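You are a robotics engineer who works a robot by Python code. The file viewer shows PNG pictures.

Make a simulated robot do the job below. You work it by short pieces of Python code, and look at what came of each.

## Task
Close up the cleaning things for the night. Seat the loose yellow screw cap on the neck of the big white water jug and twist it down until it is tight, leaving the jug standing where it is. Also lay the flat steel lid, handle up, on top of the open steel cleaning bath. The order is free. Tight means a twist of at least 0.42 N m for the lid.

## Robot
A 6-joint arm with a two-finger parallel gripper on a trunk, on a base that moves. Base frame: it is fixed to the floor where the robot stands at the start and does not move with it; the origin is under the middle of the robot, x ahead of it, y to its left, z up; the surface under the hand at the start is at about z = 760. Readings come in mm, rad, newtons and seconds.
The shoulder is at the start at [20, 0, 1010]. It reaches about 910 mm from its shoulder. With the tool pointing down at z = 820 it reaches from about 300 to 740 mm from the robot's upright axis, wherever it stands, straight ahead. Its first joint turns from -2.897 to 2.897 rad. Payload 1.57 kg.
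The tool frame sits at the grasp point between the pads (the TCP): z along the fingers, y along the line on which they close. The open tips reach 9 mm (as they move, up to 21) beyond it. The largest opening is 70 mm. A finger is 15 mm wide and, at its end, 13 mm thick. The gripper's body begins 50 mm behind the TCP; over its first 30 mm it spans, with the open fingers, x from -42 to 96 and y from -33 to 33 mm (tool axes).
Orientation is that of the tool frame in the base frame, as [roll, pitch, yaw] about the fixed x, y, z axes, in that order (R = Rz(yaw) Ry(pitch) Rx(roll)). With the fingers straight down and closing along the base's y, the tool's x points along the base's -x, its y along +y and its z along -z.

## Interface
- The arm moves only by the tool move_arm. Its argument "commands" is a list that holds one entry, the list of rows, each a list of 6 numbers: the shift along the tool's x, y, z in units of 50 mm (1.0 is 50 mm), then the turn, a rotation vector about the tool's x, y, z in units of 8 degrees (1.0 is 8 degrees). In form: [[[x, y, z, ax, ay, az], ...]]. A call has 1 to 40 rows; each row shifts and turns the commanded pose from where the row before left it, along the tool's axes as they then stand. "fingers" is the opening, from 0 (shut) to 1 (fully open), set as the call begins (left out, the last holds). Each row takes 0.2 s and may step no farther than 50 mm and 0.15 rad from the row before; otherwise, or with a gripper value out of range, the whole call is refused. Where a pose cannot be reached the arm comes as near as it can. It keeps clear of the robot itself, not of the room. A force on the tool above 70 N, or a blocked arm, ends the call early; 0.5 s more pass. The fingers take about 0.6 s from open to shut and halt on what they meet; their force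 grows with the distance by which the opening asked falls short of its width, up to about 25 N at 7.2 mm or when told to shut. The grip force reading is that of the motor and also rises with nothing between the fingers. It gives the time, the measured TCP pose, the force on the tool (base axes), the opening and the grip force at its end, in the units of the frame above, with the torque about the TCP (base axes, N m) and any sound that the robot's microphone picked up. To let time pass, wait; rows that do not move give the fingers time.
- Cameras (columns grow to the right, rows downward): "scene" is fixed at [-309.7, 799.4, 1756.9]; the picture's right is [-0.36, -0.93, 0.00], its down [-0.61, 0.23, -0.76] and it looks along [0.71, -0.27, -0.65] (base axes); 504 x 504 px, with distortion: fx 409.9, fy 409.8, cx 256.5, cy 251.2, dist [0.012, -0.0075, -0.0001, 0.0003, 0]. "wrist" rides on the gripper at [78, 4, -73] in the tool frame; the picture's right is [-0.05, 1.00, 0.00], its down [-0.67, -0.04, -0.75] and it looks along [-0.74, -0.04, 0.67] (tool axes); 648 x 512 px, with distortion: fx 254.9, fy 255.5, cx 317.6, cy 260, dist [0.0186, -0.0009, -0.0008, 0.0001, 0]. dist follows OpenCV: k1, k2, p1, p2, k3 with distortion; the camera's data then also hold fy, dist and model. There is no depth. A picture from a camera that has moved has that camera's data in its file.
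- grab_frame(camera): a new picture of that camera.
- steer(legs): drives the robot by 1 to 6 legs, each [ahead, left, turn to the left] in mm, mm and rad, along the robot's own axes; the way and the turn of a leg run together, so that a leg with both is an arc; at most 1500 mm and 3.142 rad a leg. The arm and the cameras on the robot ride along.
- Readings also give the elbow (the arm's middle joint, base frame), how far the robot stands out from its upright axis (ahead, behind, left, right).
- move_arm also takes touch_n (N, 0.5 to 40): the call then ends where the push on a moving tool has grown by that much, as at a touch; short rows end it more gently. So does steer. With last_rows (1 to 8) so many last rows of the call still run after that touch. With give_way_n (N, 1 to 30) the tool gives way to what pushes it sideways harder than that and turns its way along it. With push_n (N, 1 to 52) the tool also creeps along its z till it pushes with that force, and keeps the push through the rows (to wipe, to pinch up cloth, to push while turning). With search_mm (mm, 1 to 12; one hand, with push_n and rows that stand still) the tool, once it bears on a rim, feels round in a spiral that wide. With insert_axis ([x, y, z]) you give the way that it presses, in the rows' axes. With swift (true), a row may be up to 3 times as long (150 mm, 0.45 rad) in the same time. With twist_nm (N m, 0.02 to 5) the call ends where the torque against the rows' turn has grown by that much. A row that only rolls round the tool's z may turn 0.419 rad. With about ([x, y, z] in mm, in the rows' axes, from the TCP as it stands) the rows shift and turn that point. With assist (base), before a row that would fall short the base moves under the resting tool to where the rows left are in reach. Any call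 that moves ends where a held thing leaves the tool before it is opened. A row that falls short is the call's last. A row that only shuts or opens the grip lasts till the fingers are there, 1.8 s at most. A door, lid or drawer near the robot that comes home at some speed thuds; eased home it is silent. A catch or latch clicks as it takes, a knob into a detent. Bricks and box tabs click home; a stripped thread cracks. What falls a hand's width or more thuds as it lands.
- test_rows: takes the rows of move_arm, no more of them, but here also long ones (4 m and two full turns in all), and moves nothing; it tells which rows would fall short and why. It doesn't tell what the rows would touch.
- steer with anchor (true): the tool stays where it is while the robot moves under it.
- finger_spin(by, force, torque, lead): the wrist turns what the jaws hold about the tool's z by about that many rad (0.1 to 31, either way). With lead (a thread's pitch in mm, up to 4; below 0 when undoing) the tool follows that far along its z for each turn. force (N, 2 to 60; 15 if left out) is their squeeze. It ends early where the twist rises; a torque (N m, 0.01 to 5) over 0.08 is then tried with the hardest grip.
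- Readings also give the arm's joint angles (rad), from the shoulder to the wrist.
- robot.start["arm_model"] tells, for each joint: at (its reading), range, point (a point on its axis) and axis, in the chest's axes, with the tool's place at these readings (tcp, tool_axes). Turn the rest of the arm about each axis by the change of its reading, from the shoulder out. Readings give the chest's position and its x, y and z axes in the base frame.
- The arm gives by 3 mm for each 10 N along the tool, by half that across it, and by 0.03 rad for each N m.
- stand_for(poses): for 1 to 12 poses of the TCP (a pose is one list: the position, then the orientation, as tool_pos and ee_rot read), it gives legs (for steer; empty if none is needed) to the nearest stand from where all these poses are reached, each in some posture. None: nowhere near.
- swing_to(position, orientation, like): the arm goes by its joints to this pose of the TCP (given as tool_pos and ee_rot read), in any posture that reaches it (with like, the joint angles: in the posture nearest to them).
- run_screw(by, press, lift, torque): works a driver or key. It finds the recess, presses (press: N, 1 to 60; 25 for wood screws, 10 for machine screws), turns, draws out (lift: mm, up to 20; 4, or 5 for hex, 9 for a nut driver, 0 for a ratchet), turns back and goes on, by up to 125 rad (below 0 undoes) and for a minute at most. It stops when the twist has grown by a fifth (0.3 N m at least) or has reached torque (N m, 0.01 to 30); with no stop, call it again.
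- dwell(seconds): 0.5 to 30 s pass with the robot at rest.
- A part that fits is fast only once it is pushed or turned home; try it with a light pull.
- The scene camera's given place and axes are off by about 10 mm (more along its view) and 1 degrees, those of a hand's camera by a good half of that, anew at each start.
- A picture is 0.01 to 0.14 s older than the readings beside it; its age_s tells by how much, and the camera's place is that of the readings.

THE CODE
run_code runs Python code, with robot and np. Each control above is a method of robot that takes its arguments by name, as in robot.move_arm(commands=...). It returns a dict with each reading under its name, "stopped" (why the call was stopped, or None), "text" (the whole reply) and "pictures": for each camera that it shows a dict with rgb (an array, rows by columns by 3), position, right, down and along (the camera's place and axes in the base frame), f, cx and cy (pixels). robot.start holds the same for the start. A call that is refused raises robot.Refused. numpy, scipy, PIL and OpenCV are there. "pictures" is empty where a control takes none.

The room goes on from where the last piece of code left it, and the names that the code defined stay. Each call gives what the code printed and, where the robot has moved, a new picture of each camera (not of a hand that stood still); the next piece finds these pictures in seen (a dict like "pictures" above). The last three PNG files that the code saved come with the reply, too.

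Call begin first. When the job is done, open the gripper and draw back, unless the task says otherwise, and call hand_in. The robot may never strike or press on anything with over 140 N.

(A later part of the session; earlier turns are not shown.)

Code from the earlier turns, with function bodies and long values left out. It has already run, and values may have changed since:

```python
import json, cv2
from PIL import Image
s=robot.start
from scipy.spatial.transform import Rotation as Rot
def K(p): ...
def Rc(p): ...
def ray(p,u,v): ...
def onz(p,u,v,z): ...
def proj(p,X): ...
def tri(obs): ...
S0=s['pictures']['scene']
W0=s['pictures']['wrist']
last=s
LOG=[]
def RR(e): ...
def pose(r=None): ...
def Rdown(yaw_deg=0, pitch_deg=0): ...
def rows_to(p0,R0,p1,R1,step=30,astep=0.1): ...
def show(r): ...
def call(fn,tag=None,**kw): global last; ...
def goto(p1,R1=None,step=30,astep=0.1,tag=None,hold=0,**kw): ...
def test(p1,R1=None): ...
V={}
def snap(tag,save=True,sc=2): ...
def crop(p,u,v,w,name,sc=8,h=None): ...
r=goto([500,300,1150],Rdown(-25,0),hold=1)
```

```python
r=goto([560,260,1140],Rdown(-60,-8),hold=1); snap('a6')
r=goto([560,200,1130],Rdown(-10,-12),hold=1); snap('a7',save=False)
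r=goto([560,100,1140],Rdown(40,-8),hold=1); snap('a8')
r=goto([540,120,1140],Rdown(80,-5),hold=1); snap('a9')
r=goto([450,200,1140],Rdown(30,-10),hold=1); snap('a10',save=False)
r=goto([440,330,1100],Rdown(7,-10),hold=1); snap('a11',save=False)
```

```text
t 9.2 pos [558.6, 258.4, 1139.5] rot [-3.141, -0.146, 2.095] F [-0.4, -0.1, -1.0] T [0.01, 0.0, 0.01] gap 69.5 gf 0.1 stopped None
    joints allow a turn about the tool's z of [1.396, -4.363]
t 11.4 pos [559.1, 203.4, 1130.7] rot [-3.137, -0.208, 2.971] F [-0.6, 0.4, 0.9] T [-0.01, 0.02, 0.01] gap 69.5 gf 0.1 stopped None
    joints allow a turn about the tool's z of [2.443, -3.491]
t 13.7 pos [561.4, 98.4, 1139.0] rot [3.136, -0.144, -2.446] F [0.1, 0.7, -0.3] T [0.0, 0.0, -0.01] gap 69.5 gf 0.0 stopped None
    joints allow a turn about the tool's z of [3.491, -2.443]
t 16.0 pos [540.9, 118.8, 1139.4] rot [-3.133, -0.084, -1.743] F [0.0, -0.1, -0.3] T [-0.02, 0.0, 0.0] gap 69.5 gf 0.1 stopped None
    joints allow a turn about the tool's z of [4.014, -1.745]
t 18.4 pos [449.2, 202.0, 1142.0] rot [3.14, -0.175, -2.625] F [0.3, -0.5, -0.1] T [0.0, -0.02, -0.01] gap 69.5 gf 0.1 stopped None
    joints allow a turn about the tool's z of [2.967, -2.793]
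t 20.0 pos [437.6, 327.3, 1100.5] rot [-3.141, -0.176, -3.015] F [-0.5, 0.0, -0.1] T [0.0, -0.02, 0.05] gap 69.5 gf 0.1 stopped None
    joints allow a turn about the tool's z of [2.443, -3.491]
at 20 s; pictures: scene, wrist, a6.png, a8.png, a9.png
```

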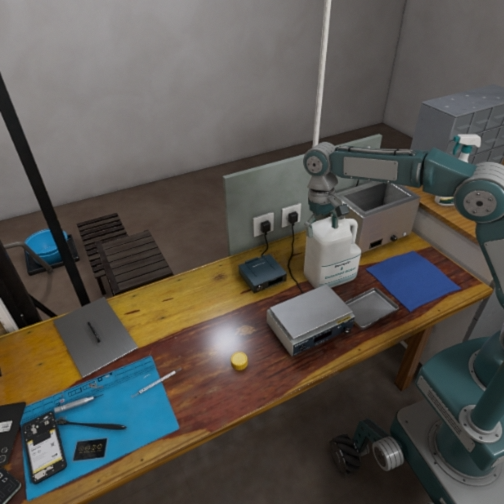

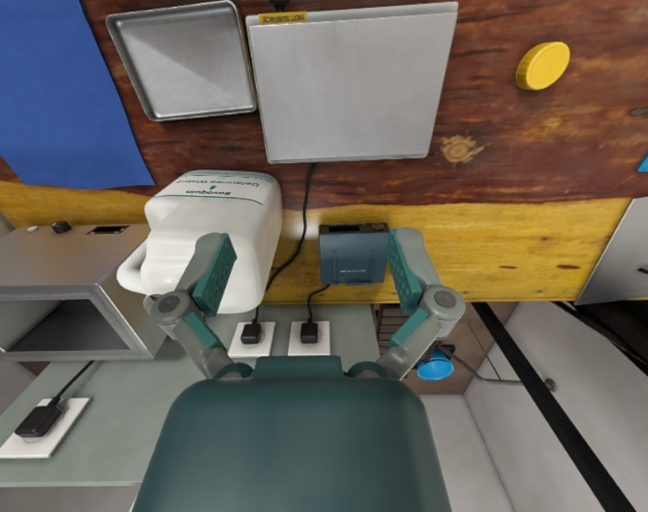

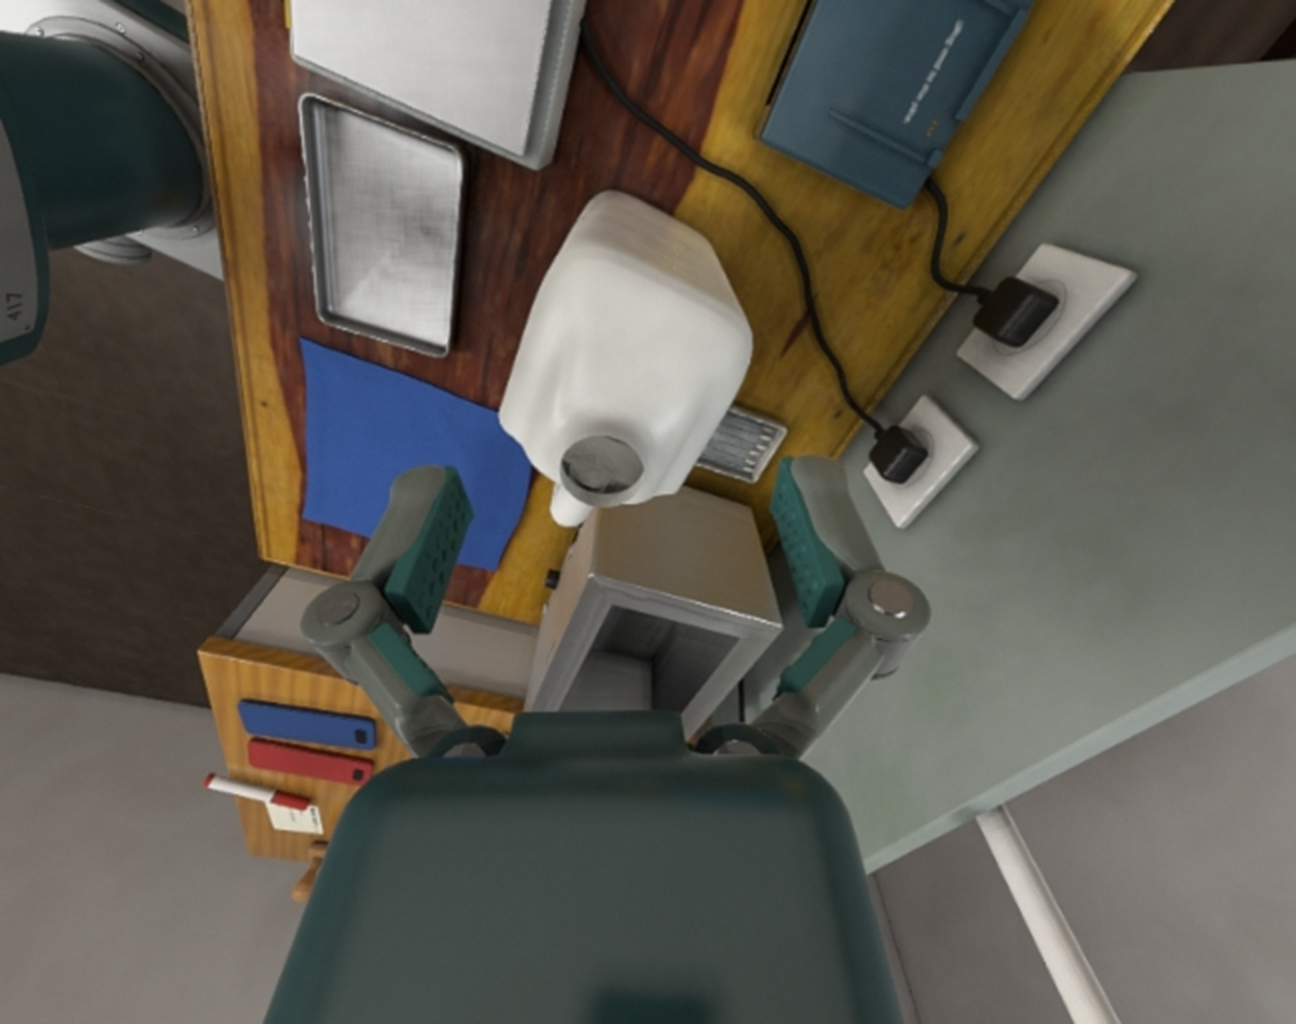

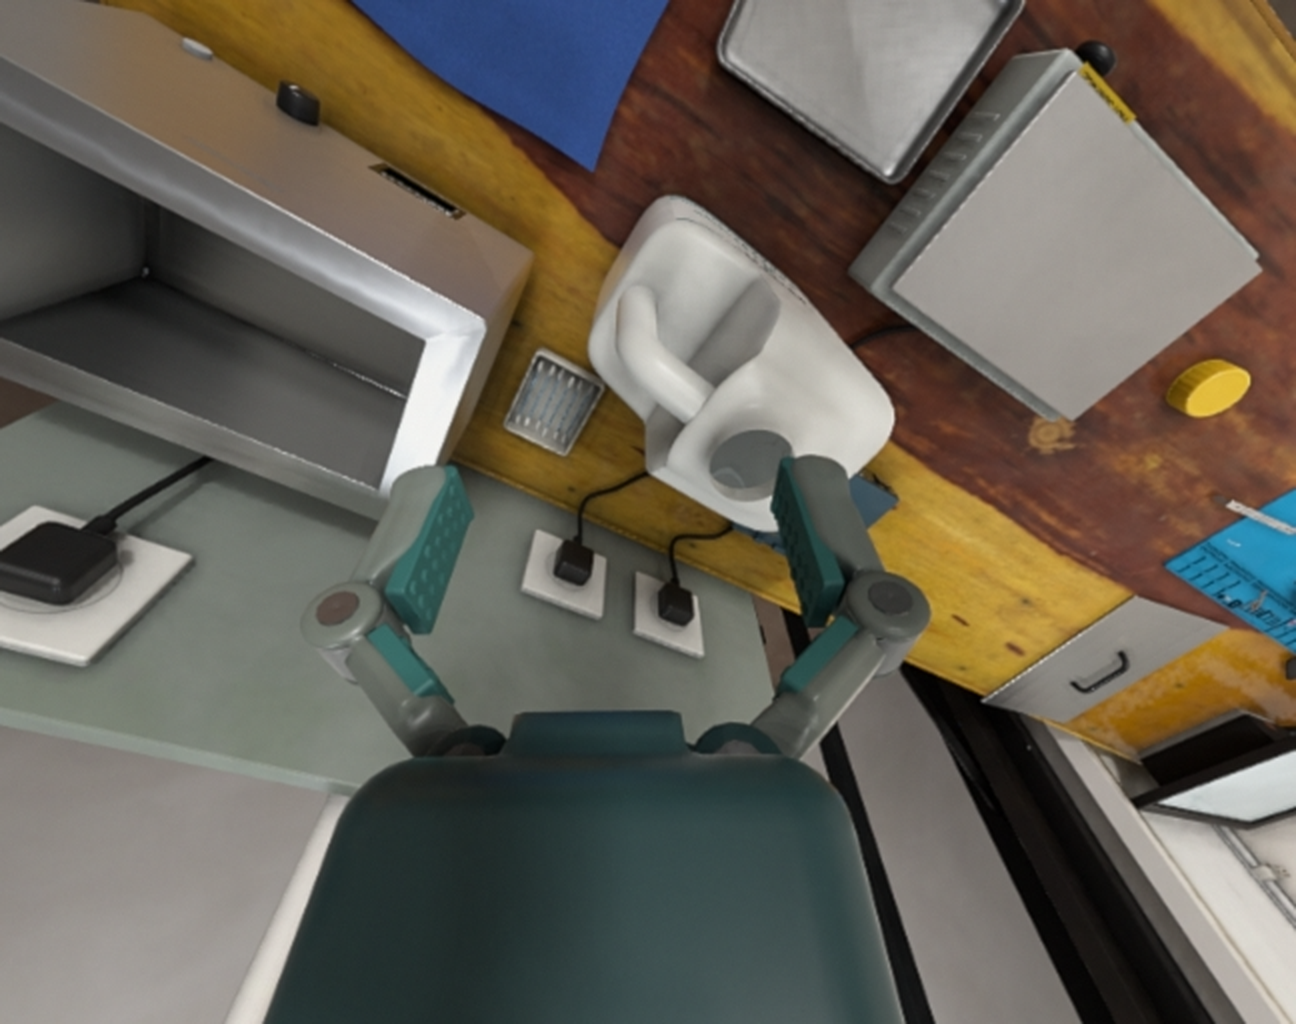

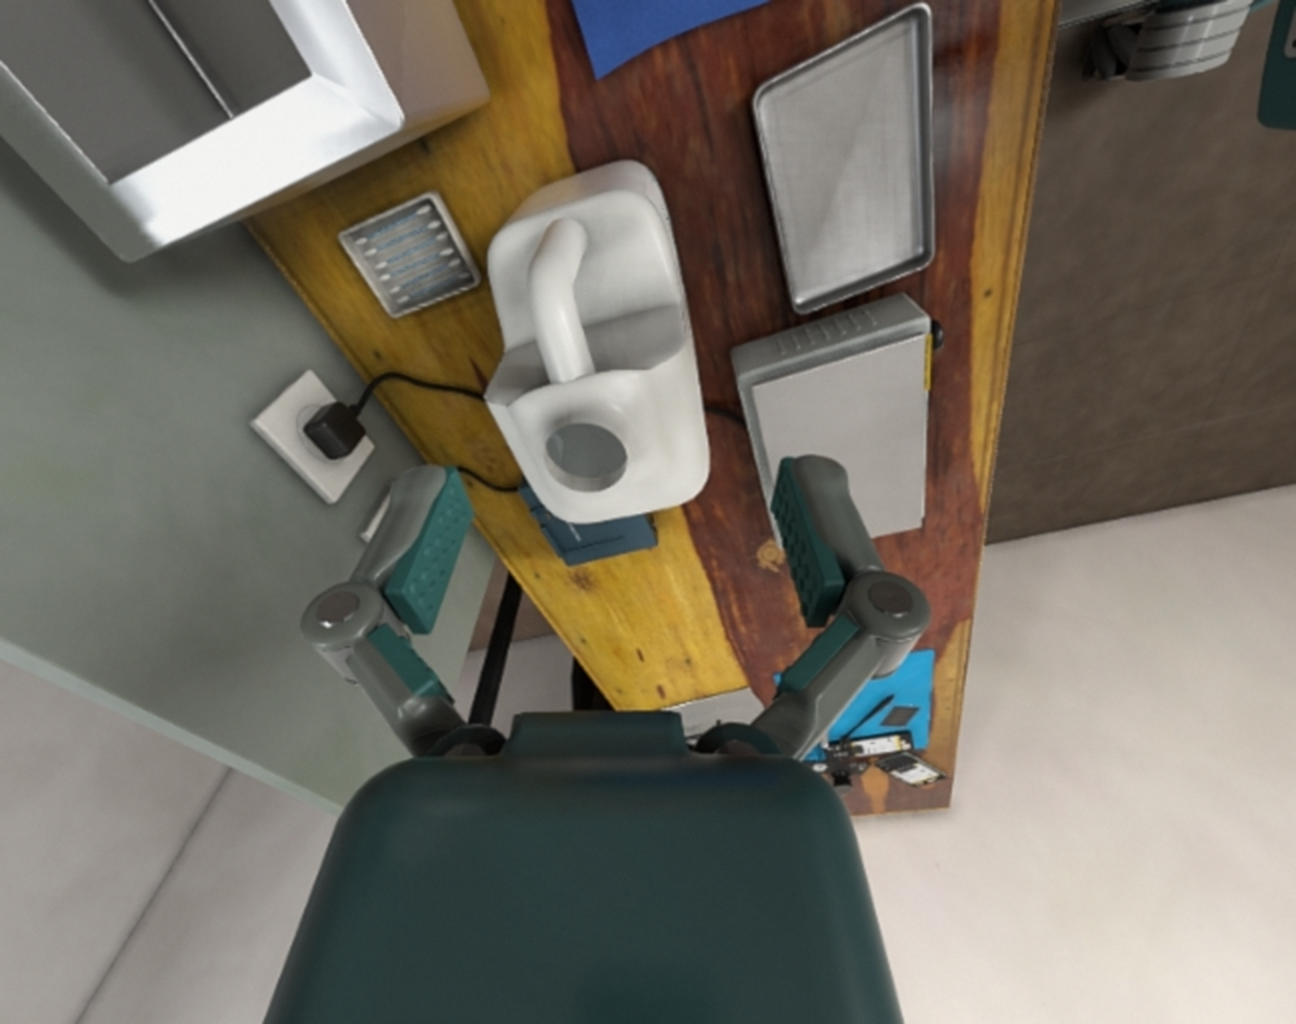

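```python
from scipy.optimize import least_squares
for k,p in V.items():
    print(k,p['tR'].T@(p['position']-p['tp']),(p['tR'].T@Rc(p))[:,2].round(4)*100)
mask=np.full((512,648),255,np.uint8)
cv2.fillPoly(mask,[np.array([(125,512),(165,385),(195,370),(145,320),(150,290),(190,228),(240,228),(242,270),(222,320),(250,350),(350,350),(395,320),(380,260),(385,222),(430,222),(445,280),(470,290),(470,325),(420,380),(460,512)])],0)
sift=cv2.SIFT_create(contrastThreshold=0.015)
F={}
def feats(k):
    g=cv2.cvtColor(V[k]['rgb'],cv2.COLOR_RGB2GRAY)
    g2=cv2.resize(g,None,fx=2,fy=2,interpolation=cv2.INTER_CUBIC)
    kp,de=sift.detectAndCompute(g2,cv2.resize(mask,None,fx=2,fy=2,interpolation=cv2.INTER_NEAREST))
    uv=(np.array([x.pt for x in kp])-0.25+0.5)/2-0.5
    de=np.sqrt(de/de.sum(1,keepdims=True))
    n=cv2.undistortPoints(uv.reshape(-1,1,2),K(V[k]),V[k]['dist'])[:,0]
    F[k]=(uv,de.astype(np.float32),np.c_[n,np.ones(len(n))])
for k in V: feats(k)
print({k:len(F[k][0]) for k in F})
bf=cv2.BFMatcher()
def pairmatch(a,b,thr=0.02):
    m=bf.knnMatch(F[a][1],F[b][1],k=2)
    m=np.array([(x.queryIdx,x.trainIdx) for x,y in m if x.distance<0.78*y.distance])
    if len(m)==0: return m
    da=F[a][2][m[:,0]]@Rc(V[a]).T;db=F[b][2][m[:,1]]@Rc(V[b]).T
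    da/=np.linalg.norm(da,axis=1)[:,None];db/=np.linalg.norm(db,axis=1)[:,None]
    t=V[b]['position']-V[a]['position'];n=np.cross(t,da);n/=np.linalg.norm(n,axis=1)[:,None]
    return m[np.abs((n*db).sum(1))<thr]
keys=list(V);M={}
for i,a in enumerate(keys):
    for b in keys[i+1:]:
        M[a,b]=pairmatch(a,b)
print({k:len(v) for k,v in M.items()})
```

```text
w0 [ 76.38   3.22 -74.42] [-74.47  -3.93  66.62]
a1 [ 78.36   3.89 -73.36] [-74.26  -3.97  66.86]
a2 [ 77.65   3.91 -73.19] [-74.21  -4.2   66.89]
a3 [ 77.45   4.06 -72.84] [-74.33  -4.27  66.76]
a4 [ 76.48   2.44 -74.3 ] [-74.52  -3.99  66.56]
a5 [ 78.48   4.53 -74.35] [-74.32  -4.    66.78]
a6 [ 78.9    5.42 -74.72] [-74.27  -4.02  66.84]
a7 [ 76.75   3.77 -74.27] [-74.36  -3.74  66.76]
a8 [ 77.98   4.22 -74.26] [-74.4   -3.88  66.69]
a9 [ 76.09   3.4  -75.11] [-74.35  -3.97  66.74]
a10 [ 78.99   3.17 -71.64] [-74.33  -3.9   66.78]
a11 [ 77.48   5.   -73.78] [-74.43  -3.95  66.67]
{'w0': 1551, 'a1': 1359, 'a2': 1291, 'a3': 1064, 'a4': 1062, 'a5': 1957, 'a6': 1361, 'a7': 1146, 'a8': 1784, 'a9': 1345, 'a10': 1789, 'a11': 1379}
{('w0', 'a1'): 240, ('w0', 'a2'): 217, ('w0', 'a3'): 185, ('w0', 'a4'): 44, ('w0', 'a5'): 36, ('w0', 'a6'): 5, ('w0', 'a7'): 69, ('w0', 'a8'): 28, ('w0', 'a9'): 7, ('w0', 'a10'): 25, ('w0', 'a11'): 23, ('a1', 'a2'): 476, ('a1', 'a3'): 144, ('a1', 'a4'): 59, ('a1', 'a5'): 60, ('a1', 'a6'): 5, ('a1', 'a7'): 67, ('a1', 'a8'): 69, ('a1', 'a9'): 27, ('a1', 'a10'): 24, ('a1', 'a11'): 22, ('a2', 'a3'): 190, ('a2', 'a4'): 79, ('a2', 'a5'): 74, ('a2', 'a6'): 4, ('a2', 'a7'): 92, ('a2', 'a8'): 99, ('a2', 'a9'): 30, ('a2', 'a10'): 39, ('a2', 'a11'): 47, ('a3', 'a4'): 143, ('a3', 'a5'): 72, ('a3', 'a6'): 6, ('a3', 'a7'): 119, ('a3', 'a8'): 97, ('a3', 'a9'): 19, ('a3', 'a10'): 58, ('a3', 'a11'): 42, ('a4',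 'a5'): 106, ('a4', 'a6'): 22, ('a4', 'a7'): 221, ('a4', 'a8'): 93, ('a4', 'a9'): 58, ('a4', 'a10'): 97, ('a4', 'a11'): 98, ('a5', 'a6'): 127, ('a5', 'a7'): 216, ('a5', 'a8'): 32, ('a5', 'a9'): 18, ('a5', 'a10'): 66, ('a5', 'a11'): 105, ('a6', 'a7'): 69, ('a6', 'a8'): 27, ('a6', 'a9'): 15, ('a6', 'a10'): 28, ('a6', 'a11'): 33, ('a7', 'a8'): 66, ('a7', 'a9'): 42, ('a7', 'a10'): 71, ('a7', 'a11'): 85, ('a8', 'a9'): 173, ('a8', 'a10'): 245, ('a8', 'a11'): 99, ('a9', 'a10'): 76, ('a9', 'a11'): 45, ('a10', 'a11'): 218}
at 20 s; pictures: none, as the robot has not moved
```

```python
from scipy.sparse import lil_matrix
cam_t0=np.mean([p['tR'].T@(p['position']-p['tp']) for p in V.values()],0)
cam_R0=Rot.from_matrix([p['tR'].T@Rc(p) for p in V.values()]).mean().as_matrix()
print(cam_t0,cam_R0)
def toolpose_avg(p):
    R2=Rot.from_matrix(Rc(p)).as_matrix()@cam_R0.T
    R=Rot.from_matrix([R2,p['tR']]).mean().as_matrix()
    t=(p['tp']+(p['position']-R2@cam_t0))/2
    return t,R
def tracks(keys):
    par={}
    def find(x):
        while par.setdefault(x,x)!=x: x=par[x]
        return x
    for (a,b),m in M.items():
        if a in keys and b in keys:
            for i,j in m:
                ia=(a,)+tuple(F[a][0][i].round(2));ib=(b,)+tuple(F[b][0][j].round(2))
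                par[find(ia)]=find(ib)
    T={}
    for x in list(par): T.setdefault(find(x),[]).append(x)
    return [t for t in T.values() if len(t)>=3 and len({x[0] for x in t})==len(t)]
def BA(keys,T,x_he=np.zeros(6),fix_he=False,iters=3):
    TP=[toolpose_avg(V[k]) for k in keys];ki={k:i for i,k in enumerate(keys)}
    X=[];TT=[]
    for t in T:
        x,e=tri([(V[k],u,v) for k,u,v in t])
        d=np.linalg.norm(x-V[t[0][0]]['position'])
        if max(e)<0.02*d and 100<d<2500: X.append(x);TT.append(t)
    X=np.array(X);nv=len(keys);dv=np.zeros((nv,6));he=x_he.copy()
    for it in range(iters):
        oi=np.array([i for i,t in enumerate(TT) for _ in t]);ov=np.array([ki[x[0]] for t in TT for x in t])
        on=cv2.undistortPoints(np.array([x[1:] for t in TT for x in t]).reshape(-1,1,2),K(W0),W0['dist'])[:,0]
        def cams(he,dv):
            ct=cam_t0+he[:3];cR=Rot.from_rotvec(he[3:]/300).as_matrix()@cam_R0
            Rs=np.array([Rot.from_rotvec(dv[i,3:]/300).as_matrix()@TP[i][1] for i in range(nv)])
            ts=np.array([TP[i][0]+dv[i,:3] for i in range(nv)])
            return ts+Rs@ct,Rs@cR
        def rp(he,dv,X):
            C,R=cams(he,dv);Xc=np.einsum('nij,ni->nj',R[ov],X[oi]-C[ov])
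            return (Xc[:,:2]/Xc[:,2:]-on)*255
        # Gauss-Newton, numeric jacobian, IRLS
        import scipy.sparse as sp, scipy.sparse.linalg as spl
        for gn in range(12):
            r0=rp(he,dv,X);e=np.linalg.norm(r0,axis=1);w=1/np.sqrt(1+(e/0.5)**2)/0.35
            n=len(oi);rows=[];cols=[];vals=[];ar=np.arange(n)
            def add(J,c):
                for a in range(2): rows.append(2*ar+a);cols.append(c);vals.append(J[:,a]*w)
            for j in range(6):
                d=np.zeros(6);d[j]=1e-3
                add((rp(he+d,dv,X)-r0)/1e-3,np.full(n,j));add((rp(he,dv+d,X)-r0)/1e-3,6+6*ov+j)
            for j in range(3):
                d=np.zeros(3);d[j]=1e-3
                add((rp(he,dv,X+d)-r0)/1e-3,6+6*nv+3*oi+j)
            N=6+6*nv+3*len(X)
            J=sp.csr_matrix((np.concatenate(vals),(np.concatenate(rows),np.concatenate(cols))),shape=(2*n,N))
            pw=np.r_[np.full(6,1e6 if fix_he else 1/25.),np.tile([1/.6**2]*3+[1/.45**2]*3,nv),np.full(3*len(X),1e-8)]
            xp=np.r_[he-(x_he if fix_he else 0),dv.ravel(),np.zeros(3*len(X))]
            H=(J.T@J+sp.diags(pw)).tocsc();g=J.T@(r0*w[:,None]).ravel()+pw*xp
            dx=-spl.spsolve(H,g);he=he+dx[:6];dv=dv+dx[6:6+6*nv].reshape(nv,6);X=X+dx[6+6*nv:].reshape(-1,3)
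        e=np.linalg.norm(rp(he,dv,X),axis=1)
        print('n',len(X),'med',np.median(e),'he',he)
        if it<iters-1:
            bad=set(oi[e>(2.0 if it==0 else 1.2)]);keep=[i for i in range(len(X)) if i not in bad]
            X=X[keep];TT=[TT[i] for i in keep]
    lu=spl.splu(H);print('sd',np.sqrt([lu.solve(np.eye(N,1,-j)[:,0])[j] for j in range(6)]))
    C,R=cams(he,dv);out={}
    for i,k in enumerate(keys):
        q=dict(V[k]);q['position']=C[i];q['right'],q['down'],q['along']=R[i].T;out[k]=q
    return he,dv,X,out
T=tracks(keys);print(len(T))
he,dv,X,VC=BA(keys,T)
print(dv)
h,b=np.histogram(X[:,2],bins=np.arange(745,775,1));print(list(zip(b,h)))
```

```text
[ 77.58   3.92 -73.85] [[-0.05 -0.67 -0.74]
 [ 1.   -0.04 -0.04]
 [ 0.   -0.74  0.67]]
614
n 577 med 0.1845229726013581 he [ 0.88  4.6  -4.39  2.03  6.45 -2.86]
n 504 med 0.17191087663130972 he [ 0.94  4.59 -4.38  2.04  6.36 -2.94]
n 450 med 0.1596115491321238 he [ 0.98  4.54 -4.27  1.99  6.32 -2.92]
sd [0.49 0.49 1.56 0.28 0.28 0.43]
[[-0.26 -0.37 -0.14  0.16  0.23  0.08]
 [ 0.27 -0.24  0.1  -0.1   0.26 -0.14]
 [-0.44  0.71 -0.13 -0.34 -0.11  0.07]
 [-0.49  0.09 -0.18  0.3   0.54  0.04]
 [ 0.13  0.11 -0.18 -0.06  0.14 -0.13]
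 [-0.21 -0.73 -0.45 -0.15  0.14  1.16]
 [ 0.44  0.03 -0.29  0.09 -0.36  0.53]
 [ 0.05  0.14 -0.17  0.46  0.24 -1.82]
 [ 0.45  0.02  0.96  0.35 -0.68 -0.29]
 [-0.06 -0.07  0.56  0.26  0.07  0.13]
 [ 0.41  0.12  0.04  0.34 -0.31  0.16]
 [-0.29  0.2  -0.11 -1.05 -0.01  0.37]]
[(np.int64(745), np.int64(0)), (np.int64(746), np.int64(1)), (np.int64(747), np.int64(0)), (np.int64(748), np.int64(0)), (np.int64(749), np.int64(0)), (np.int64(750), np.int64(0)), (np.int64(751), np.int64(0)), (np.int64(752), np.int64(2)), (np.int64(753), np.int64(1)), (np.int64(754), np.int64(0)), (np.int64(755), np.int64(2)), (np.int64(756), np.int64(1)), (np.int64(757), np.int64(4)), (np.int64(758), np.int64(10)), (np.int64(759), np.int64(39)), (np.int64(760), np.int64(78)), (np.int64(761), np.int64(83)), (np.int64(762), np.int64(37)), (np.int64(763), np.int64(17)), (np.int64(764), np.int64(11)), (np.int64(765), np.int64(14)), (np.int64(766), np.int64(3)), (np.int64(767), np.int64(2)), (np.int64(768), np.int64(3)), (np.int64(769), np.int64(2)), (np.int64(770), np.int64(2)), (np.int64(771), np.int64(5)), (np.int64(772), np.int64(1)), (np.int64(773), np.int64(2))]
at 20 s; pictures: none, as the robot has not moved
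```

```python
HE=he.copy()
cam_t=cam_t0+HE[:3];cam_R=Rot.from_rotvec(HE[3:]/300).as_matrix()@cam_R0
def fix(p):
    t,R=toolpose_avg(p);q=dict(p);q['position']=t+R@cam_t;q['right'],q['down'],q['along']=(R@cam_R).T;q['tp']=t;q['tR']=R;return q
TC=dict(W0);TC['position']=cam_t;TC['right'],TC['down'],TC['along']=cam_R.T
TN=dict(W0);TN['position']=cam_t0;TN['right'],TN['down'],TN['along']=cam_R0.T
def ony(p,u,v,y):
    o,d=ray(p,u,v);return o+d*(y-o[1])/d[1]
for cam in(TN,TC):
    for (l,r_) in [((456,467),(780,458)),((473,515),(771,507)),((430,631),(810,626)),((409,596),(822,590))]:
        print(ony(cam,l[0]/2-.25,l[1]/2-.25,-34.75),ony(cam,r_[0]/2-.25,r_[1]/2-.25,34.75))
    print(proj(cam,[0,0,0]))
def montage(items,name,w=80,sc=6,cols=3,draw=None):
    ims=[]
    for k,p,Xc in items:
        u,v=proj(p,Xc)[0];u0=int(u-w/2);v0=int(v-w/2)
        im=np.array(Image.fromarray(p['rgb']).crop((u0,v0,u0+w,v0+w)).resize((w*sc,w*sc),Image.BICUBIC))
        if draw is not None:
            for P in draw:
                for a,b in proj(p,P): cv2.circle(im,(int(round((a-u0+.5)*sc)),int(round((b-v0+.5)*sc))),1,(255,0,0),-1)
        cv2.putText(im,f'{k} {u0},{v0}',(5,15),0,.5,(255,0,0),1);ims.append(im)
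    while len(ims)%cols: ims.append(ims[0]*0)
    Image.fromarray(np.vstack([np.hstack(ims[i:i+cols]) for i in range(0,len(ims),cols)])).save(name)
print(tri([(VC[k],u/2,v/2) for k,u,v in[('a1',1081,498),('a2',1002,492),('a3',904,400),('a4',643,358),('a5',522,484),('a6',602,470),('a9',586,456)]]))
nk=tri([(VC[k],u/2,v/2) for k,u,v in[('a1',1081,498),('a2',1002,492),('a3',904,400),('a4',643,358),('a5',522,484),('a6',602,470),('a9',586,456)]])[0]
montage([(k,VC[k],nk) for k in['a2','a3','a4','a5','a6','a7','a8','a9','a10']],'m.png')
```

```text
[ 12.14 -34.75   0.53] [-7.12 34.75 21.  ]
[ -0.23 -34.75  -0.83] [-23.5   34.75  20.01]
[  3.   -34.75 -30.21] [-16.88  34.75 -19.82]
[ 12.67 -34.75 -29.63] [ -4.81  34.75 -19.16]
[[318.17 252.5 ]]
[  6.54 -34.75   6.52] [ 8.7  34.75  3.98]
[ -7.65 -34.75   5.56] [-4.77 34.75  3.  ]
[ -5.08 -34.75 -27.34] [  0.62  34.75 -31.02]
[  6.04 -34.75 -27.04] [ 10.48  34.75 -30.49]
[[307.46 252.46]]
(array([ 579.61,  189.37, 1015.17]), [1.4, 0.2, 0.1, 0.2, 0.3, 1.0, 0.8])
at 20 s; pictures: m.png
```

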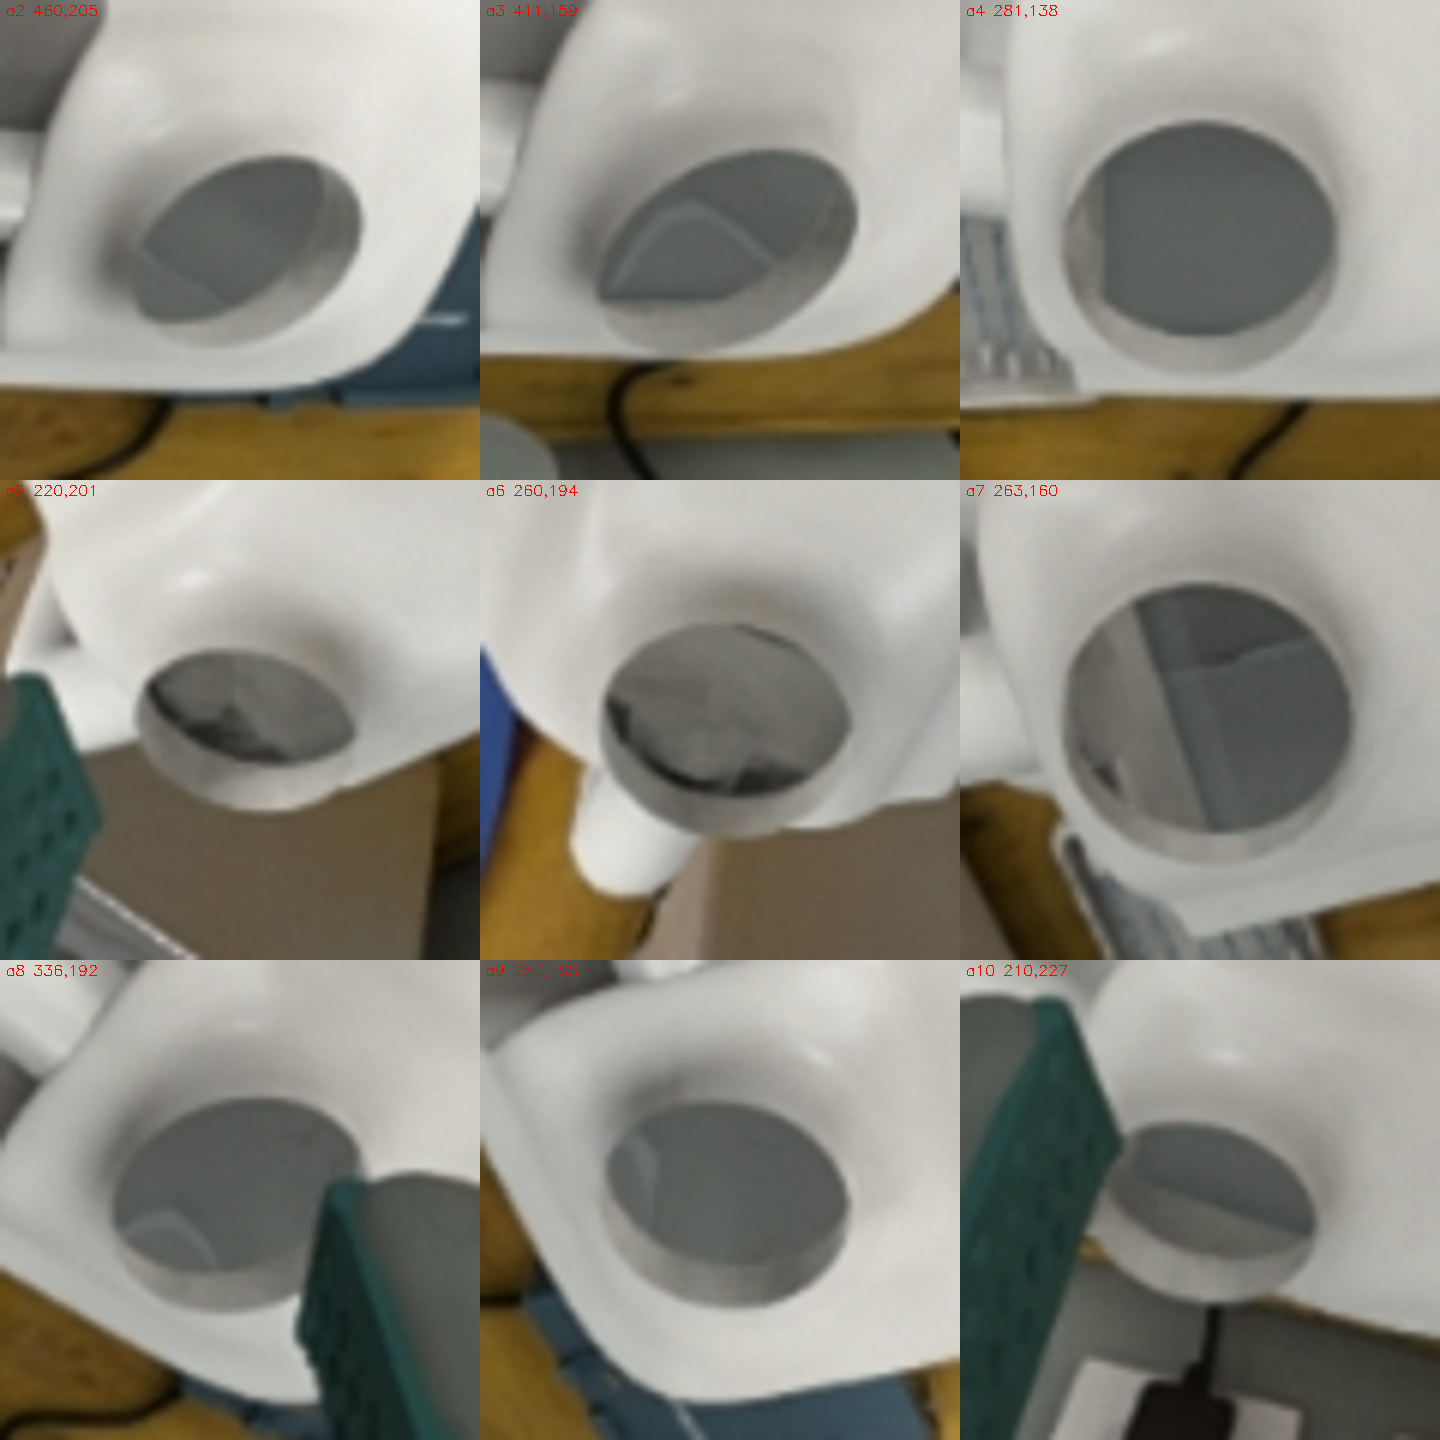

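```python
from scipy.ndimage import map_coordinates, gaussian_filter
from scipy.optimize import minimize
def circ(c,r,n=48):
    a=np.arange(n)*2*np.pi/n;return np.c_[c[0]+r*np.cos(a),c[1]+r*np.sin(a),np.full(n,c[2])]
def samp(g,uv): return map_coordinates(g,[uv[:,1],uv[:,0]],order=1,mode='nearest')
def fit_rim(views,x0,sign=1):
    G=[gaussian_filter(p['rgb'].astype(float).mean(2),0.6) for p in views]
    def f(x):
        sc=0
        for p,g in zip(views,G):
            d=sign*(samp(g,proj(p,circ(x[:3],x[3]+.6,90)))-samp(g,proj(p,circ(x[:3],x[3]-.6,90))))
            sc+=np.tanh(d/25).sum()
        return -sc
    r=minimize(f,x0,method='Nelder-Mead',options=dict(initial_simplex=np.vstack([x0,x0+np.eye(4)*1.0]),xatol=.02,fatol=.01))
    return r.x,r.fun
NK,_=fit_rim([VC[k] for k in['a1','a2','a3','a4','a6','a7','a9']],np.r_[nk,18.5]);print(NK,_)
montage([(k,VC[k],nk) for k in['a2','a3','a4','a5','a6','a7','a8','a9','a10']],'m.png',draw=[circ(NK[:3],NK[3])])
for k in ['a8','a11']:
    pass
print(tri([(VC['a8'],1210/2,388/2),(VC['a11'],544,65)]))
# bath corners
for nm,o in dict(FL=[('a2',736,497),('a3',637,387),('a4',412,352),('a6',594,574),('a8',486,321),('a9',403,124)],
   BL=[('a2',730,667),('a3',645,549),('a4',485,540),('a6',783,626),('a9',130,263),('a5',574,611)],
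   FR=[('w0',622*.8,597*.8),('a3',256,402),('a5',274,614)],
   BR=[('w0',688*.8,735*.8),('a1',492,679),('a4',180,545)],
   iFL=[('a1',757,537),('a2',700,530),('a3',600,422),('a4',385,393),('a8',425,339),('a9',312,75)],
   iBL=[('a1',751,652),('a2',699,646),('a3',611,532),('a9',108,183),('a6',742,638)],
   iFR=[('a1',496,544),('a3',311,431),('a4',65,402)],
   iBR=[('a1',516,656),('a2',467,650),('a4',191,525)]).items():
    print(nm,tri([(VC[k],u/2-.25,v/2-.25) for k,u,v in o]))
```

```text
[ 580.32  188.86 1016.4    20.77] -434.2256617488747
(array([350.51, 606.95, 772.86]), [0.2, 0.2])
FL (array([631.72,  51.07, 938.08]), [0.4, 1.6, 0.6, 1.8, 1.5, 0.2])
BL (array([800.38,  74.24, 941.12]), [0.5, 0.6, 1.3, 0.5, 1.1, 0.5])
FR (array([ 667.71, -214.16,  937.84]), [0.4, 0.4, 0.7])
BR (array([ 837.31, -193.79,  938.87]), [0.6, 1.3, 0.8])
iFL (array([661.46,  27.55, 939.42]), [0.9, 0.7, 0.7, 0.4, 1.0, 1.3])
iBL (array([780.04,  43.07, 940.11]), [1.1, 0.2, 1.5, 0.6, 0.6])
iFR (array([ 687.51, -182.62,  941.44]), [0.3, 0.5, 0.3])
iBR (array([ 807.71, -169.42,  939.07]), [0.2, 0.3, 0.1])
at 20 s; pictures: m.png
```

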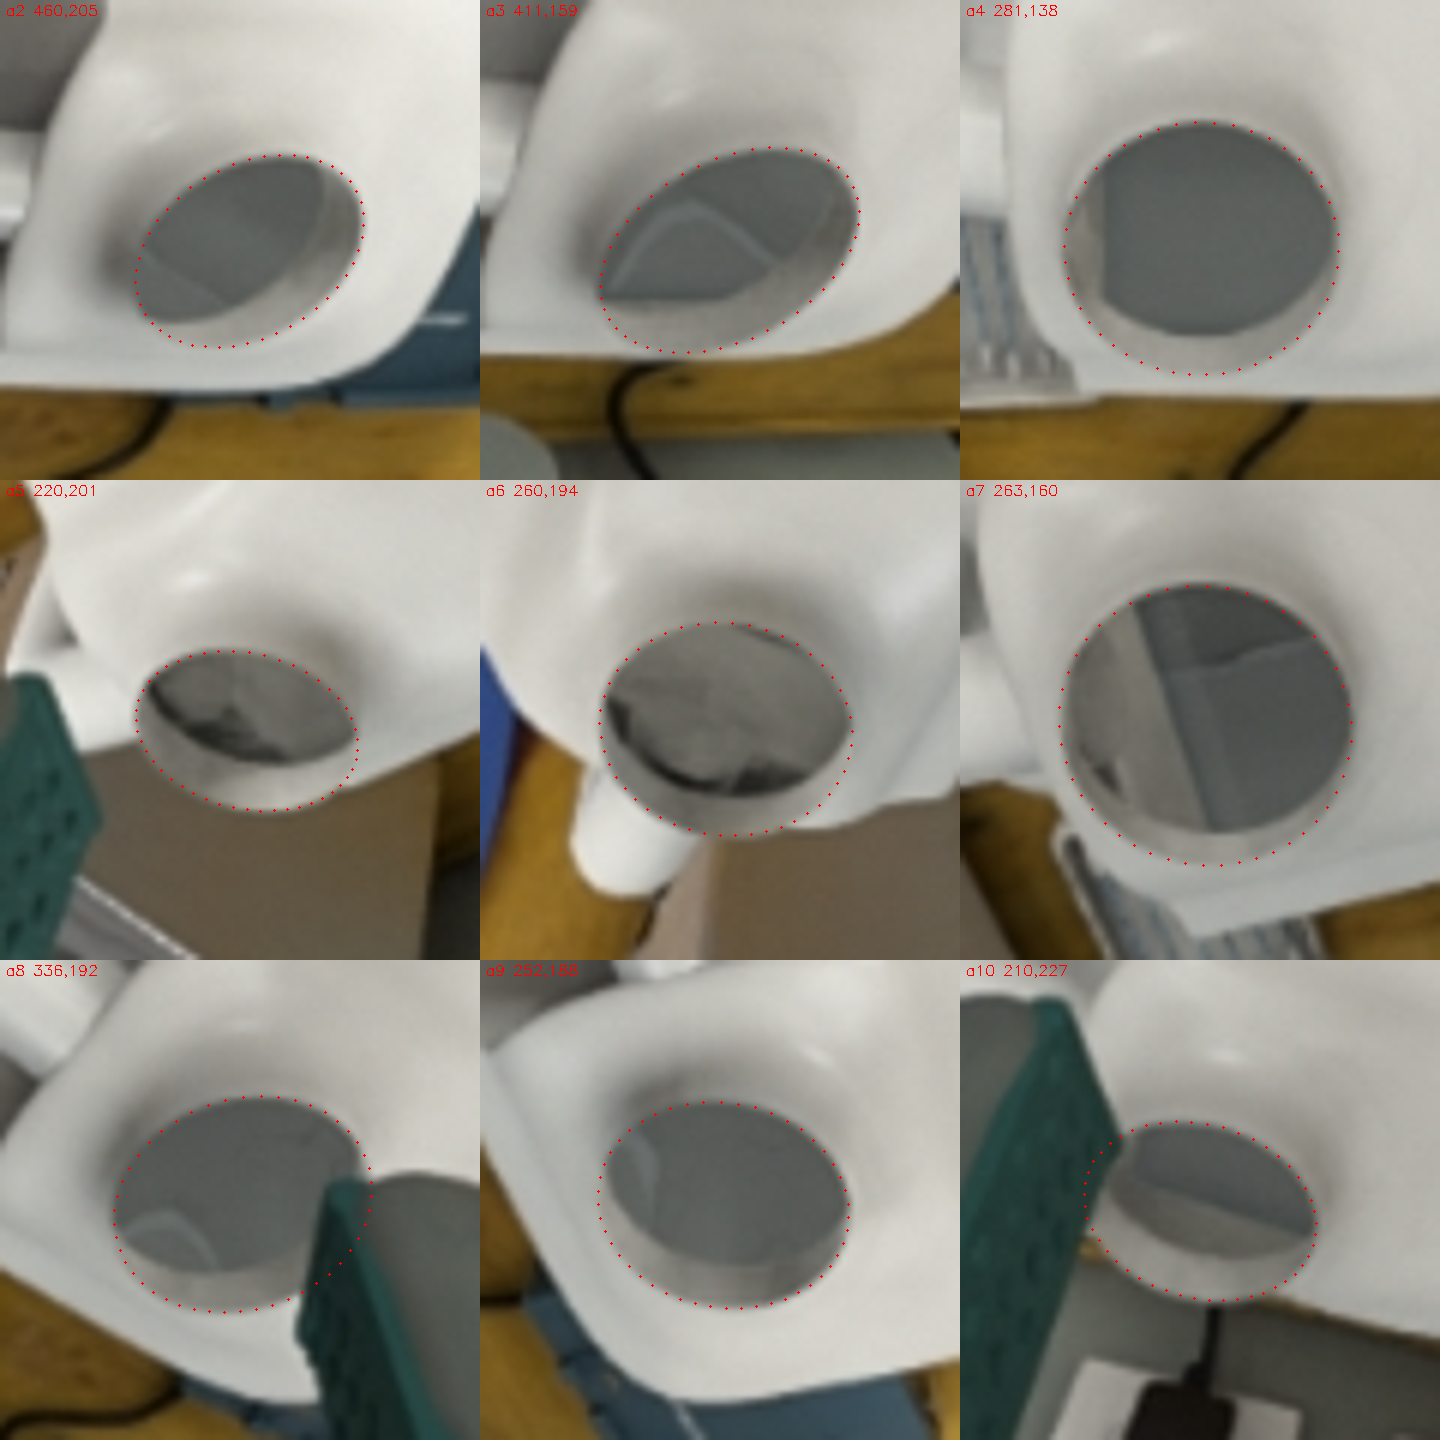

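```python
test([350,607,772],Rdown(60,0))
r=goto([340,540,950],Rdown(30,0),hold=1); snap('c1',save=False)
r=goto([330,580,880],Rdown(60,0),hold=1); snap('c2')
test([350,607,768],Rdown(60,0))
```

```text
every row is in reach
t 22.4 pos [340.3, 541.6, 948.9] rot [3.14, 0.0, -2.617] F [-1.1, 0.4, 0.1] T [-0.02, 0.01, -0.02] gap 69.5 gf 0.0 stopped None
    joints allow a turn about the tool's z of [2.443, -3.491]
t 24.4 pos [330.6, 581.4, 881.5] rot [-3.137, 0.001, -2.091] F [0.7, 0.0, -0.8] T [-0.01, 0.0, 0.02] gap 69.5 gf 0.0 stopped None
    joints allow a turn about the tool's z of [2.967, -2.967]
every row is in reach
at 24 s; pictures: scene, wrist, c2.png
```

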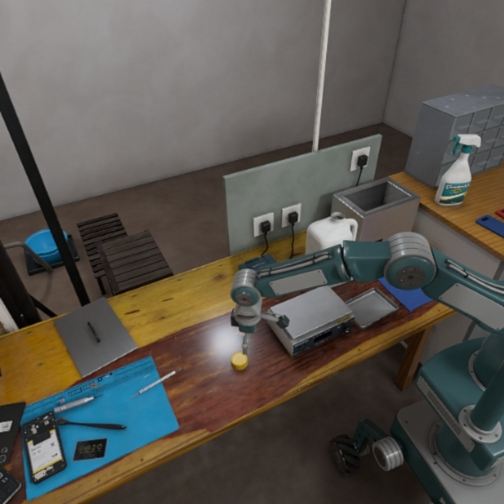

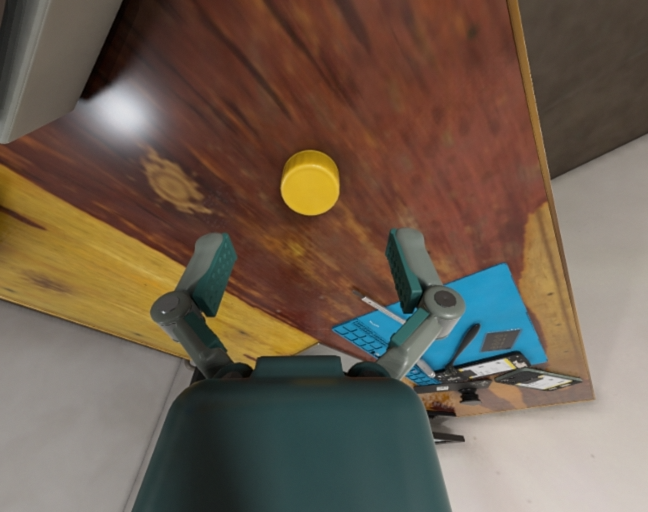

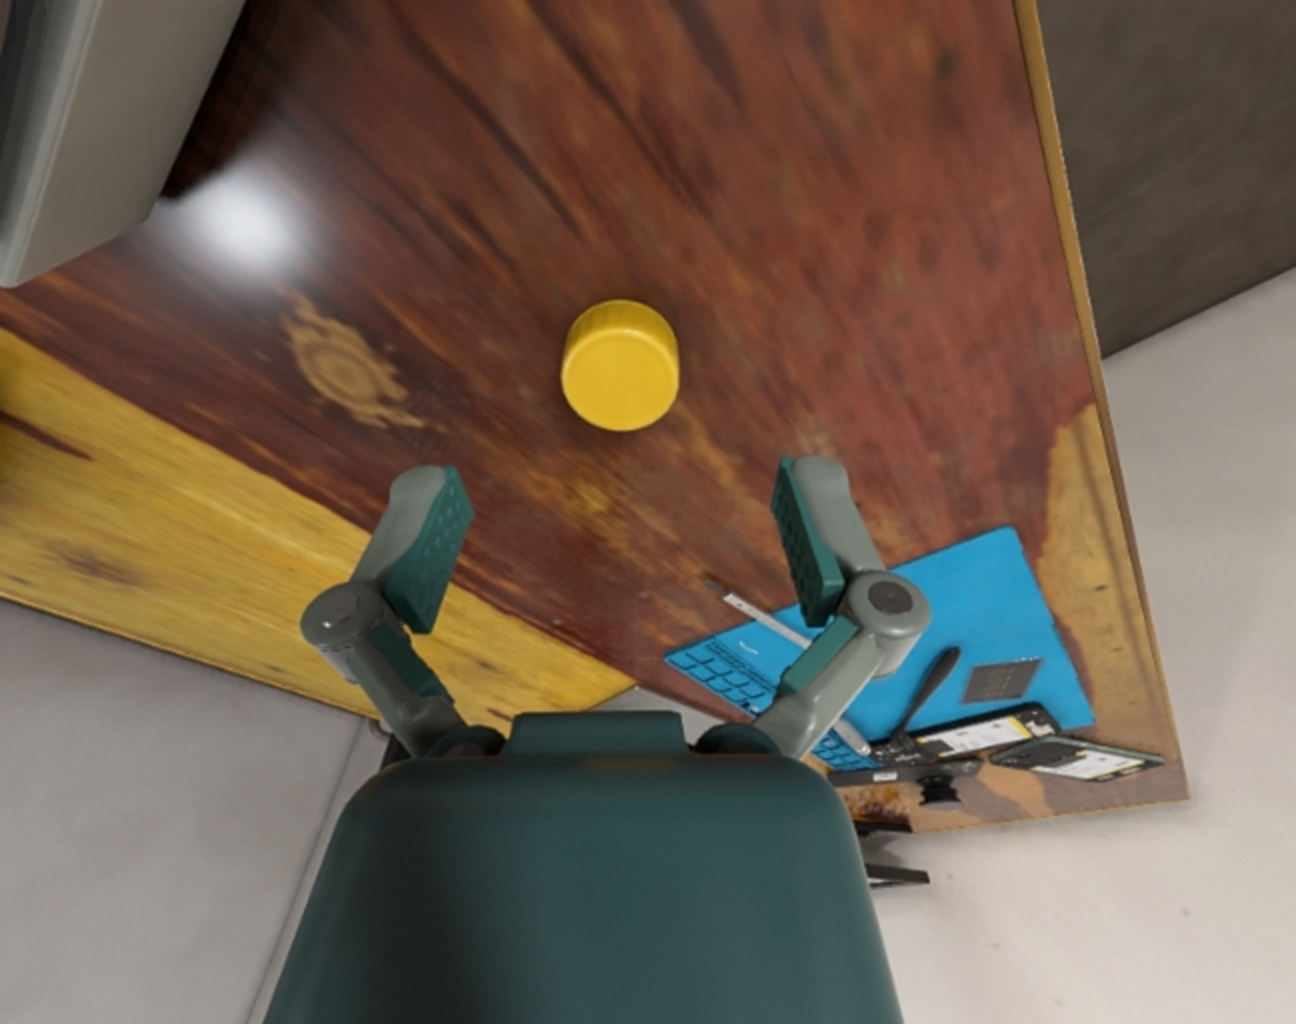

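```python
r=goto([350,607,830],Rdown(60,0),hold=2); snap('c3',save=False)
def ymask(p):
    hsv=cv2.cvtColor(p['rgb'],cv2.COLOR_RGB2HSV).astype(float)
    return hsv
def cap_contour(p,seed):
    rgb=p['rgb'].astype(float);g=rgb[...,1]-rgb[...,2]
    up=cv2.resize(g,None,fx=4,fy=4,interpolation=cv2.INTER_CUBIC)
    m=(up>62).astype(np.uint8);m=cv2.morphologyEx(m,cv2.MORPH_OPEN,np.ones((9,9),np.uint8))
    n,l=cv2.connectedComponents(m);i=l[int(seed[1]*4),int(seed[0]*4)]
    c=max(cv2.findContours((l==i).astype(np.uint8),cv2.RETR_EXTERNAL,cv2.CHAIN_APPROX_NONE)[0],key=len)[:,0]
    return (c+.5)/4-.5
def cylpts(x,z0,b=1.5):
    return np.vstack([circ([x[0],x[1],z0],x[3],72),circ([x[0],x[1],x[2]-b],x[3],72),circ([x[0],x[1],x[2]],x[3]-b,72)])
dirs=np.c_[np.cos(np.arange(36)*np.pi/18),np.sin(np.arange(36)*np.pi/18)]
vs=[fix(V[k]) for k in['c1','c2','c3']]+[VC['a8'],VC['a11']]
cs=[cap_contour(p,proj(p,[350,607,780])[0]) for p in vs]
def res(x): return np.concatenate([(proj(p,cylpts(x,x[4]))@dirs.T).max(0)-(c@dirs.T).max(0) for p,c in zip(vs,cs)])
o=least_squares(res,[350,607,785,24,761],loss='soft_l1',f_scale=.5);print(o.x,np.abs(o.fun).reshape(5,-1).mean(1))
CAP=o.x
montage([(str(i),p,[350,607,775]) for i,p in enumerate(vs)],'m.png',w=120,sc=4,draw=[circ([CAP[0],CAP[1],CAP[4]],CAP[3]),circ(CAP[:3],CAP[3]-1.5)])
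```

```text
t 25.7 pos [352.4, 605.7, 829.4] rot [-3.14, 0.0, -2.094] F [-0.2, 0.4, -0.4] T [-0.01, 0.0, 0.02] gap 69.5 gf 0.0 stopped None
    mean force [0.23, 0.42, -0.17]
    joints allow a turn about the tool's z of [2.967, -2.967]
[351.04 606.55 782.66  23.34 760.01] [0.43 0.35 0.4  0.93 0.93]
at 26 s; pictures: scene, wrist, m.png
```

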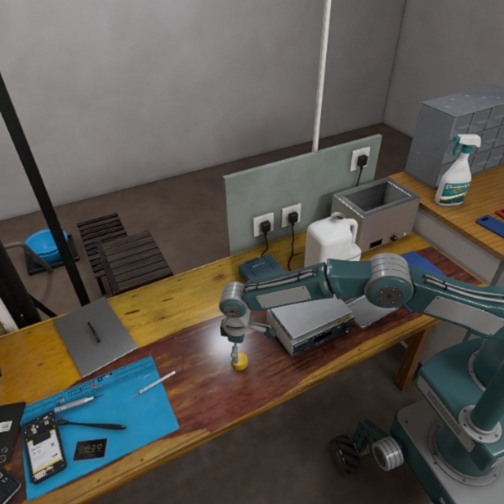

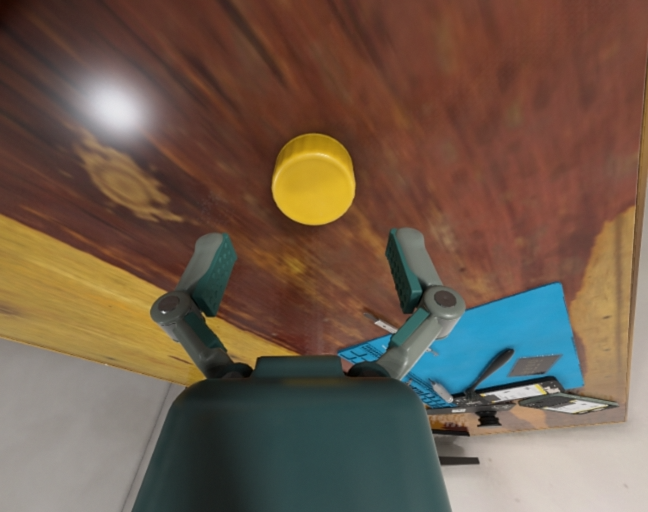

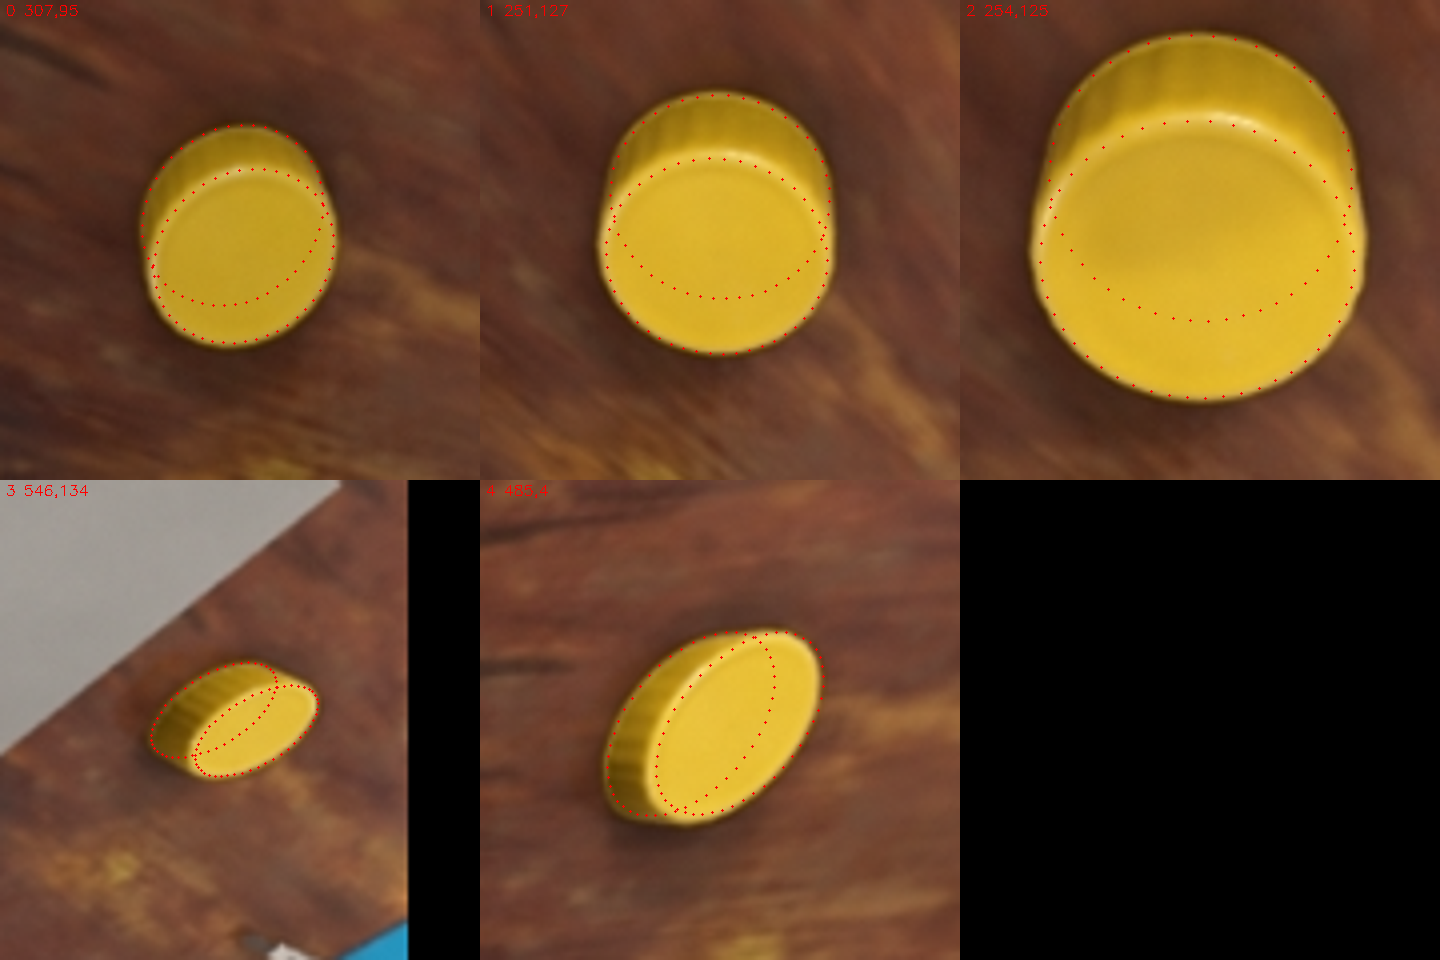

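```python
r=goto([350,590,990],Rdown(40,0))
test([450,260,1000],Rdown(-28,35))
r=goto([450,260,1000],Rdown(-28,35),hold=2); p=snap('j1')
q=fix(p);montage([('j1',q,NK[:3]-[0,0,15])],'m.png',w=140,sc=8,cols=1,draw=[circ(NK[:3],NK[3]),circ(NK[:3]-[0,0,20],40)])
```

```text
t 27.4 pos [349.4, 590.4, 989.9] rot [3.133, -0.001, -2.443] F [0.6, 0.8, -0.2] T [-0.02, -0.03, -0.03] gap 69.5 gf 0.2 stopped None
    joints allow a turn about the tool's z of [2.618, -3.316]
every row is in reach
t 30.7 pos [448.7, 260.8, 1002.9] rot [3.14, 0.61, 2.652] F [-0.2, -1.0, -0.1] T [0.02, -0.03, 0.01] gap 69.5 gf 0.1 stopped None
    mean force [0.37, -0.23, -0.34]
    joints allow a turn about the tool's z of [1.222, -4.712]
at 31 s; pictures: scene, wrist, j1.png, m.png
```

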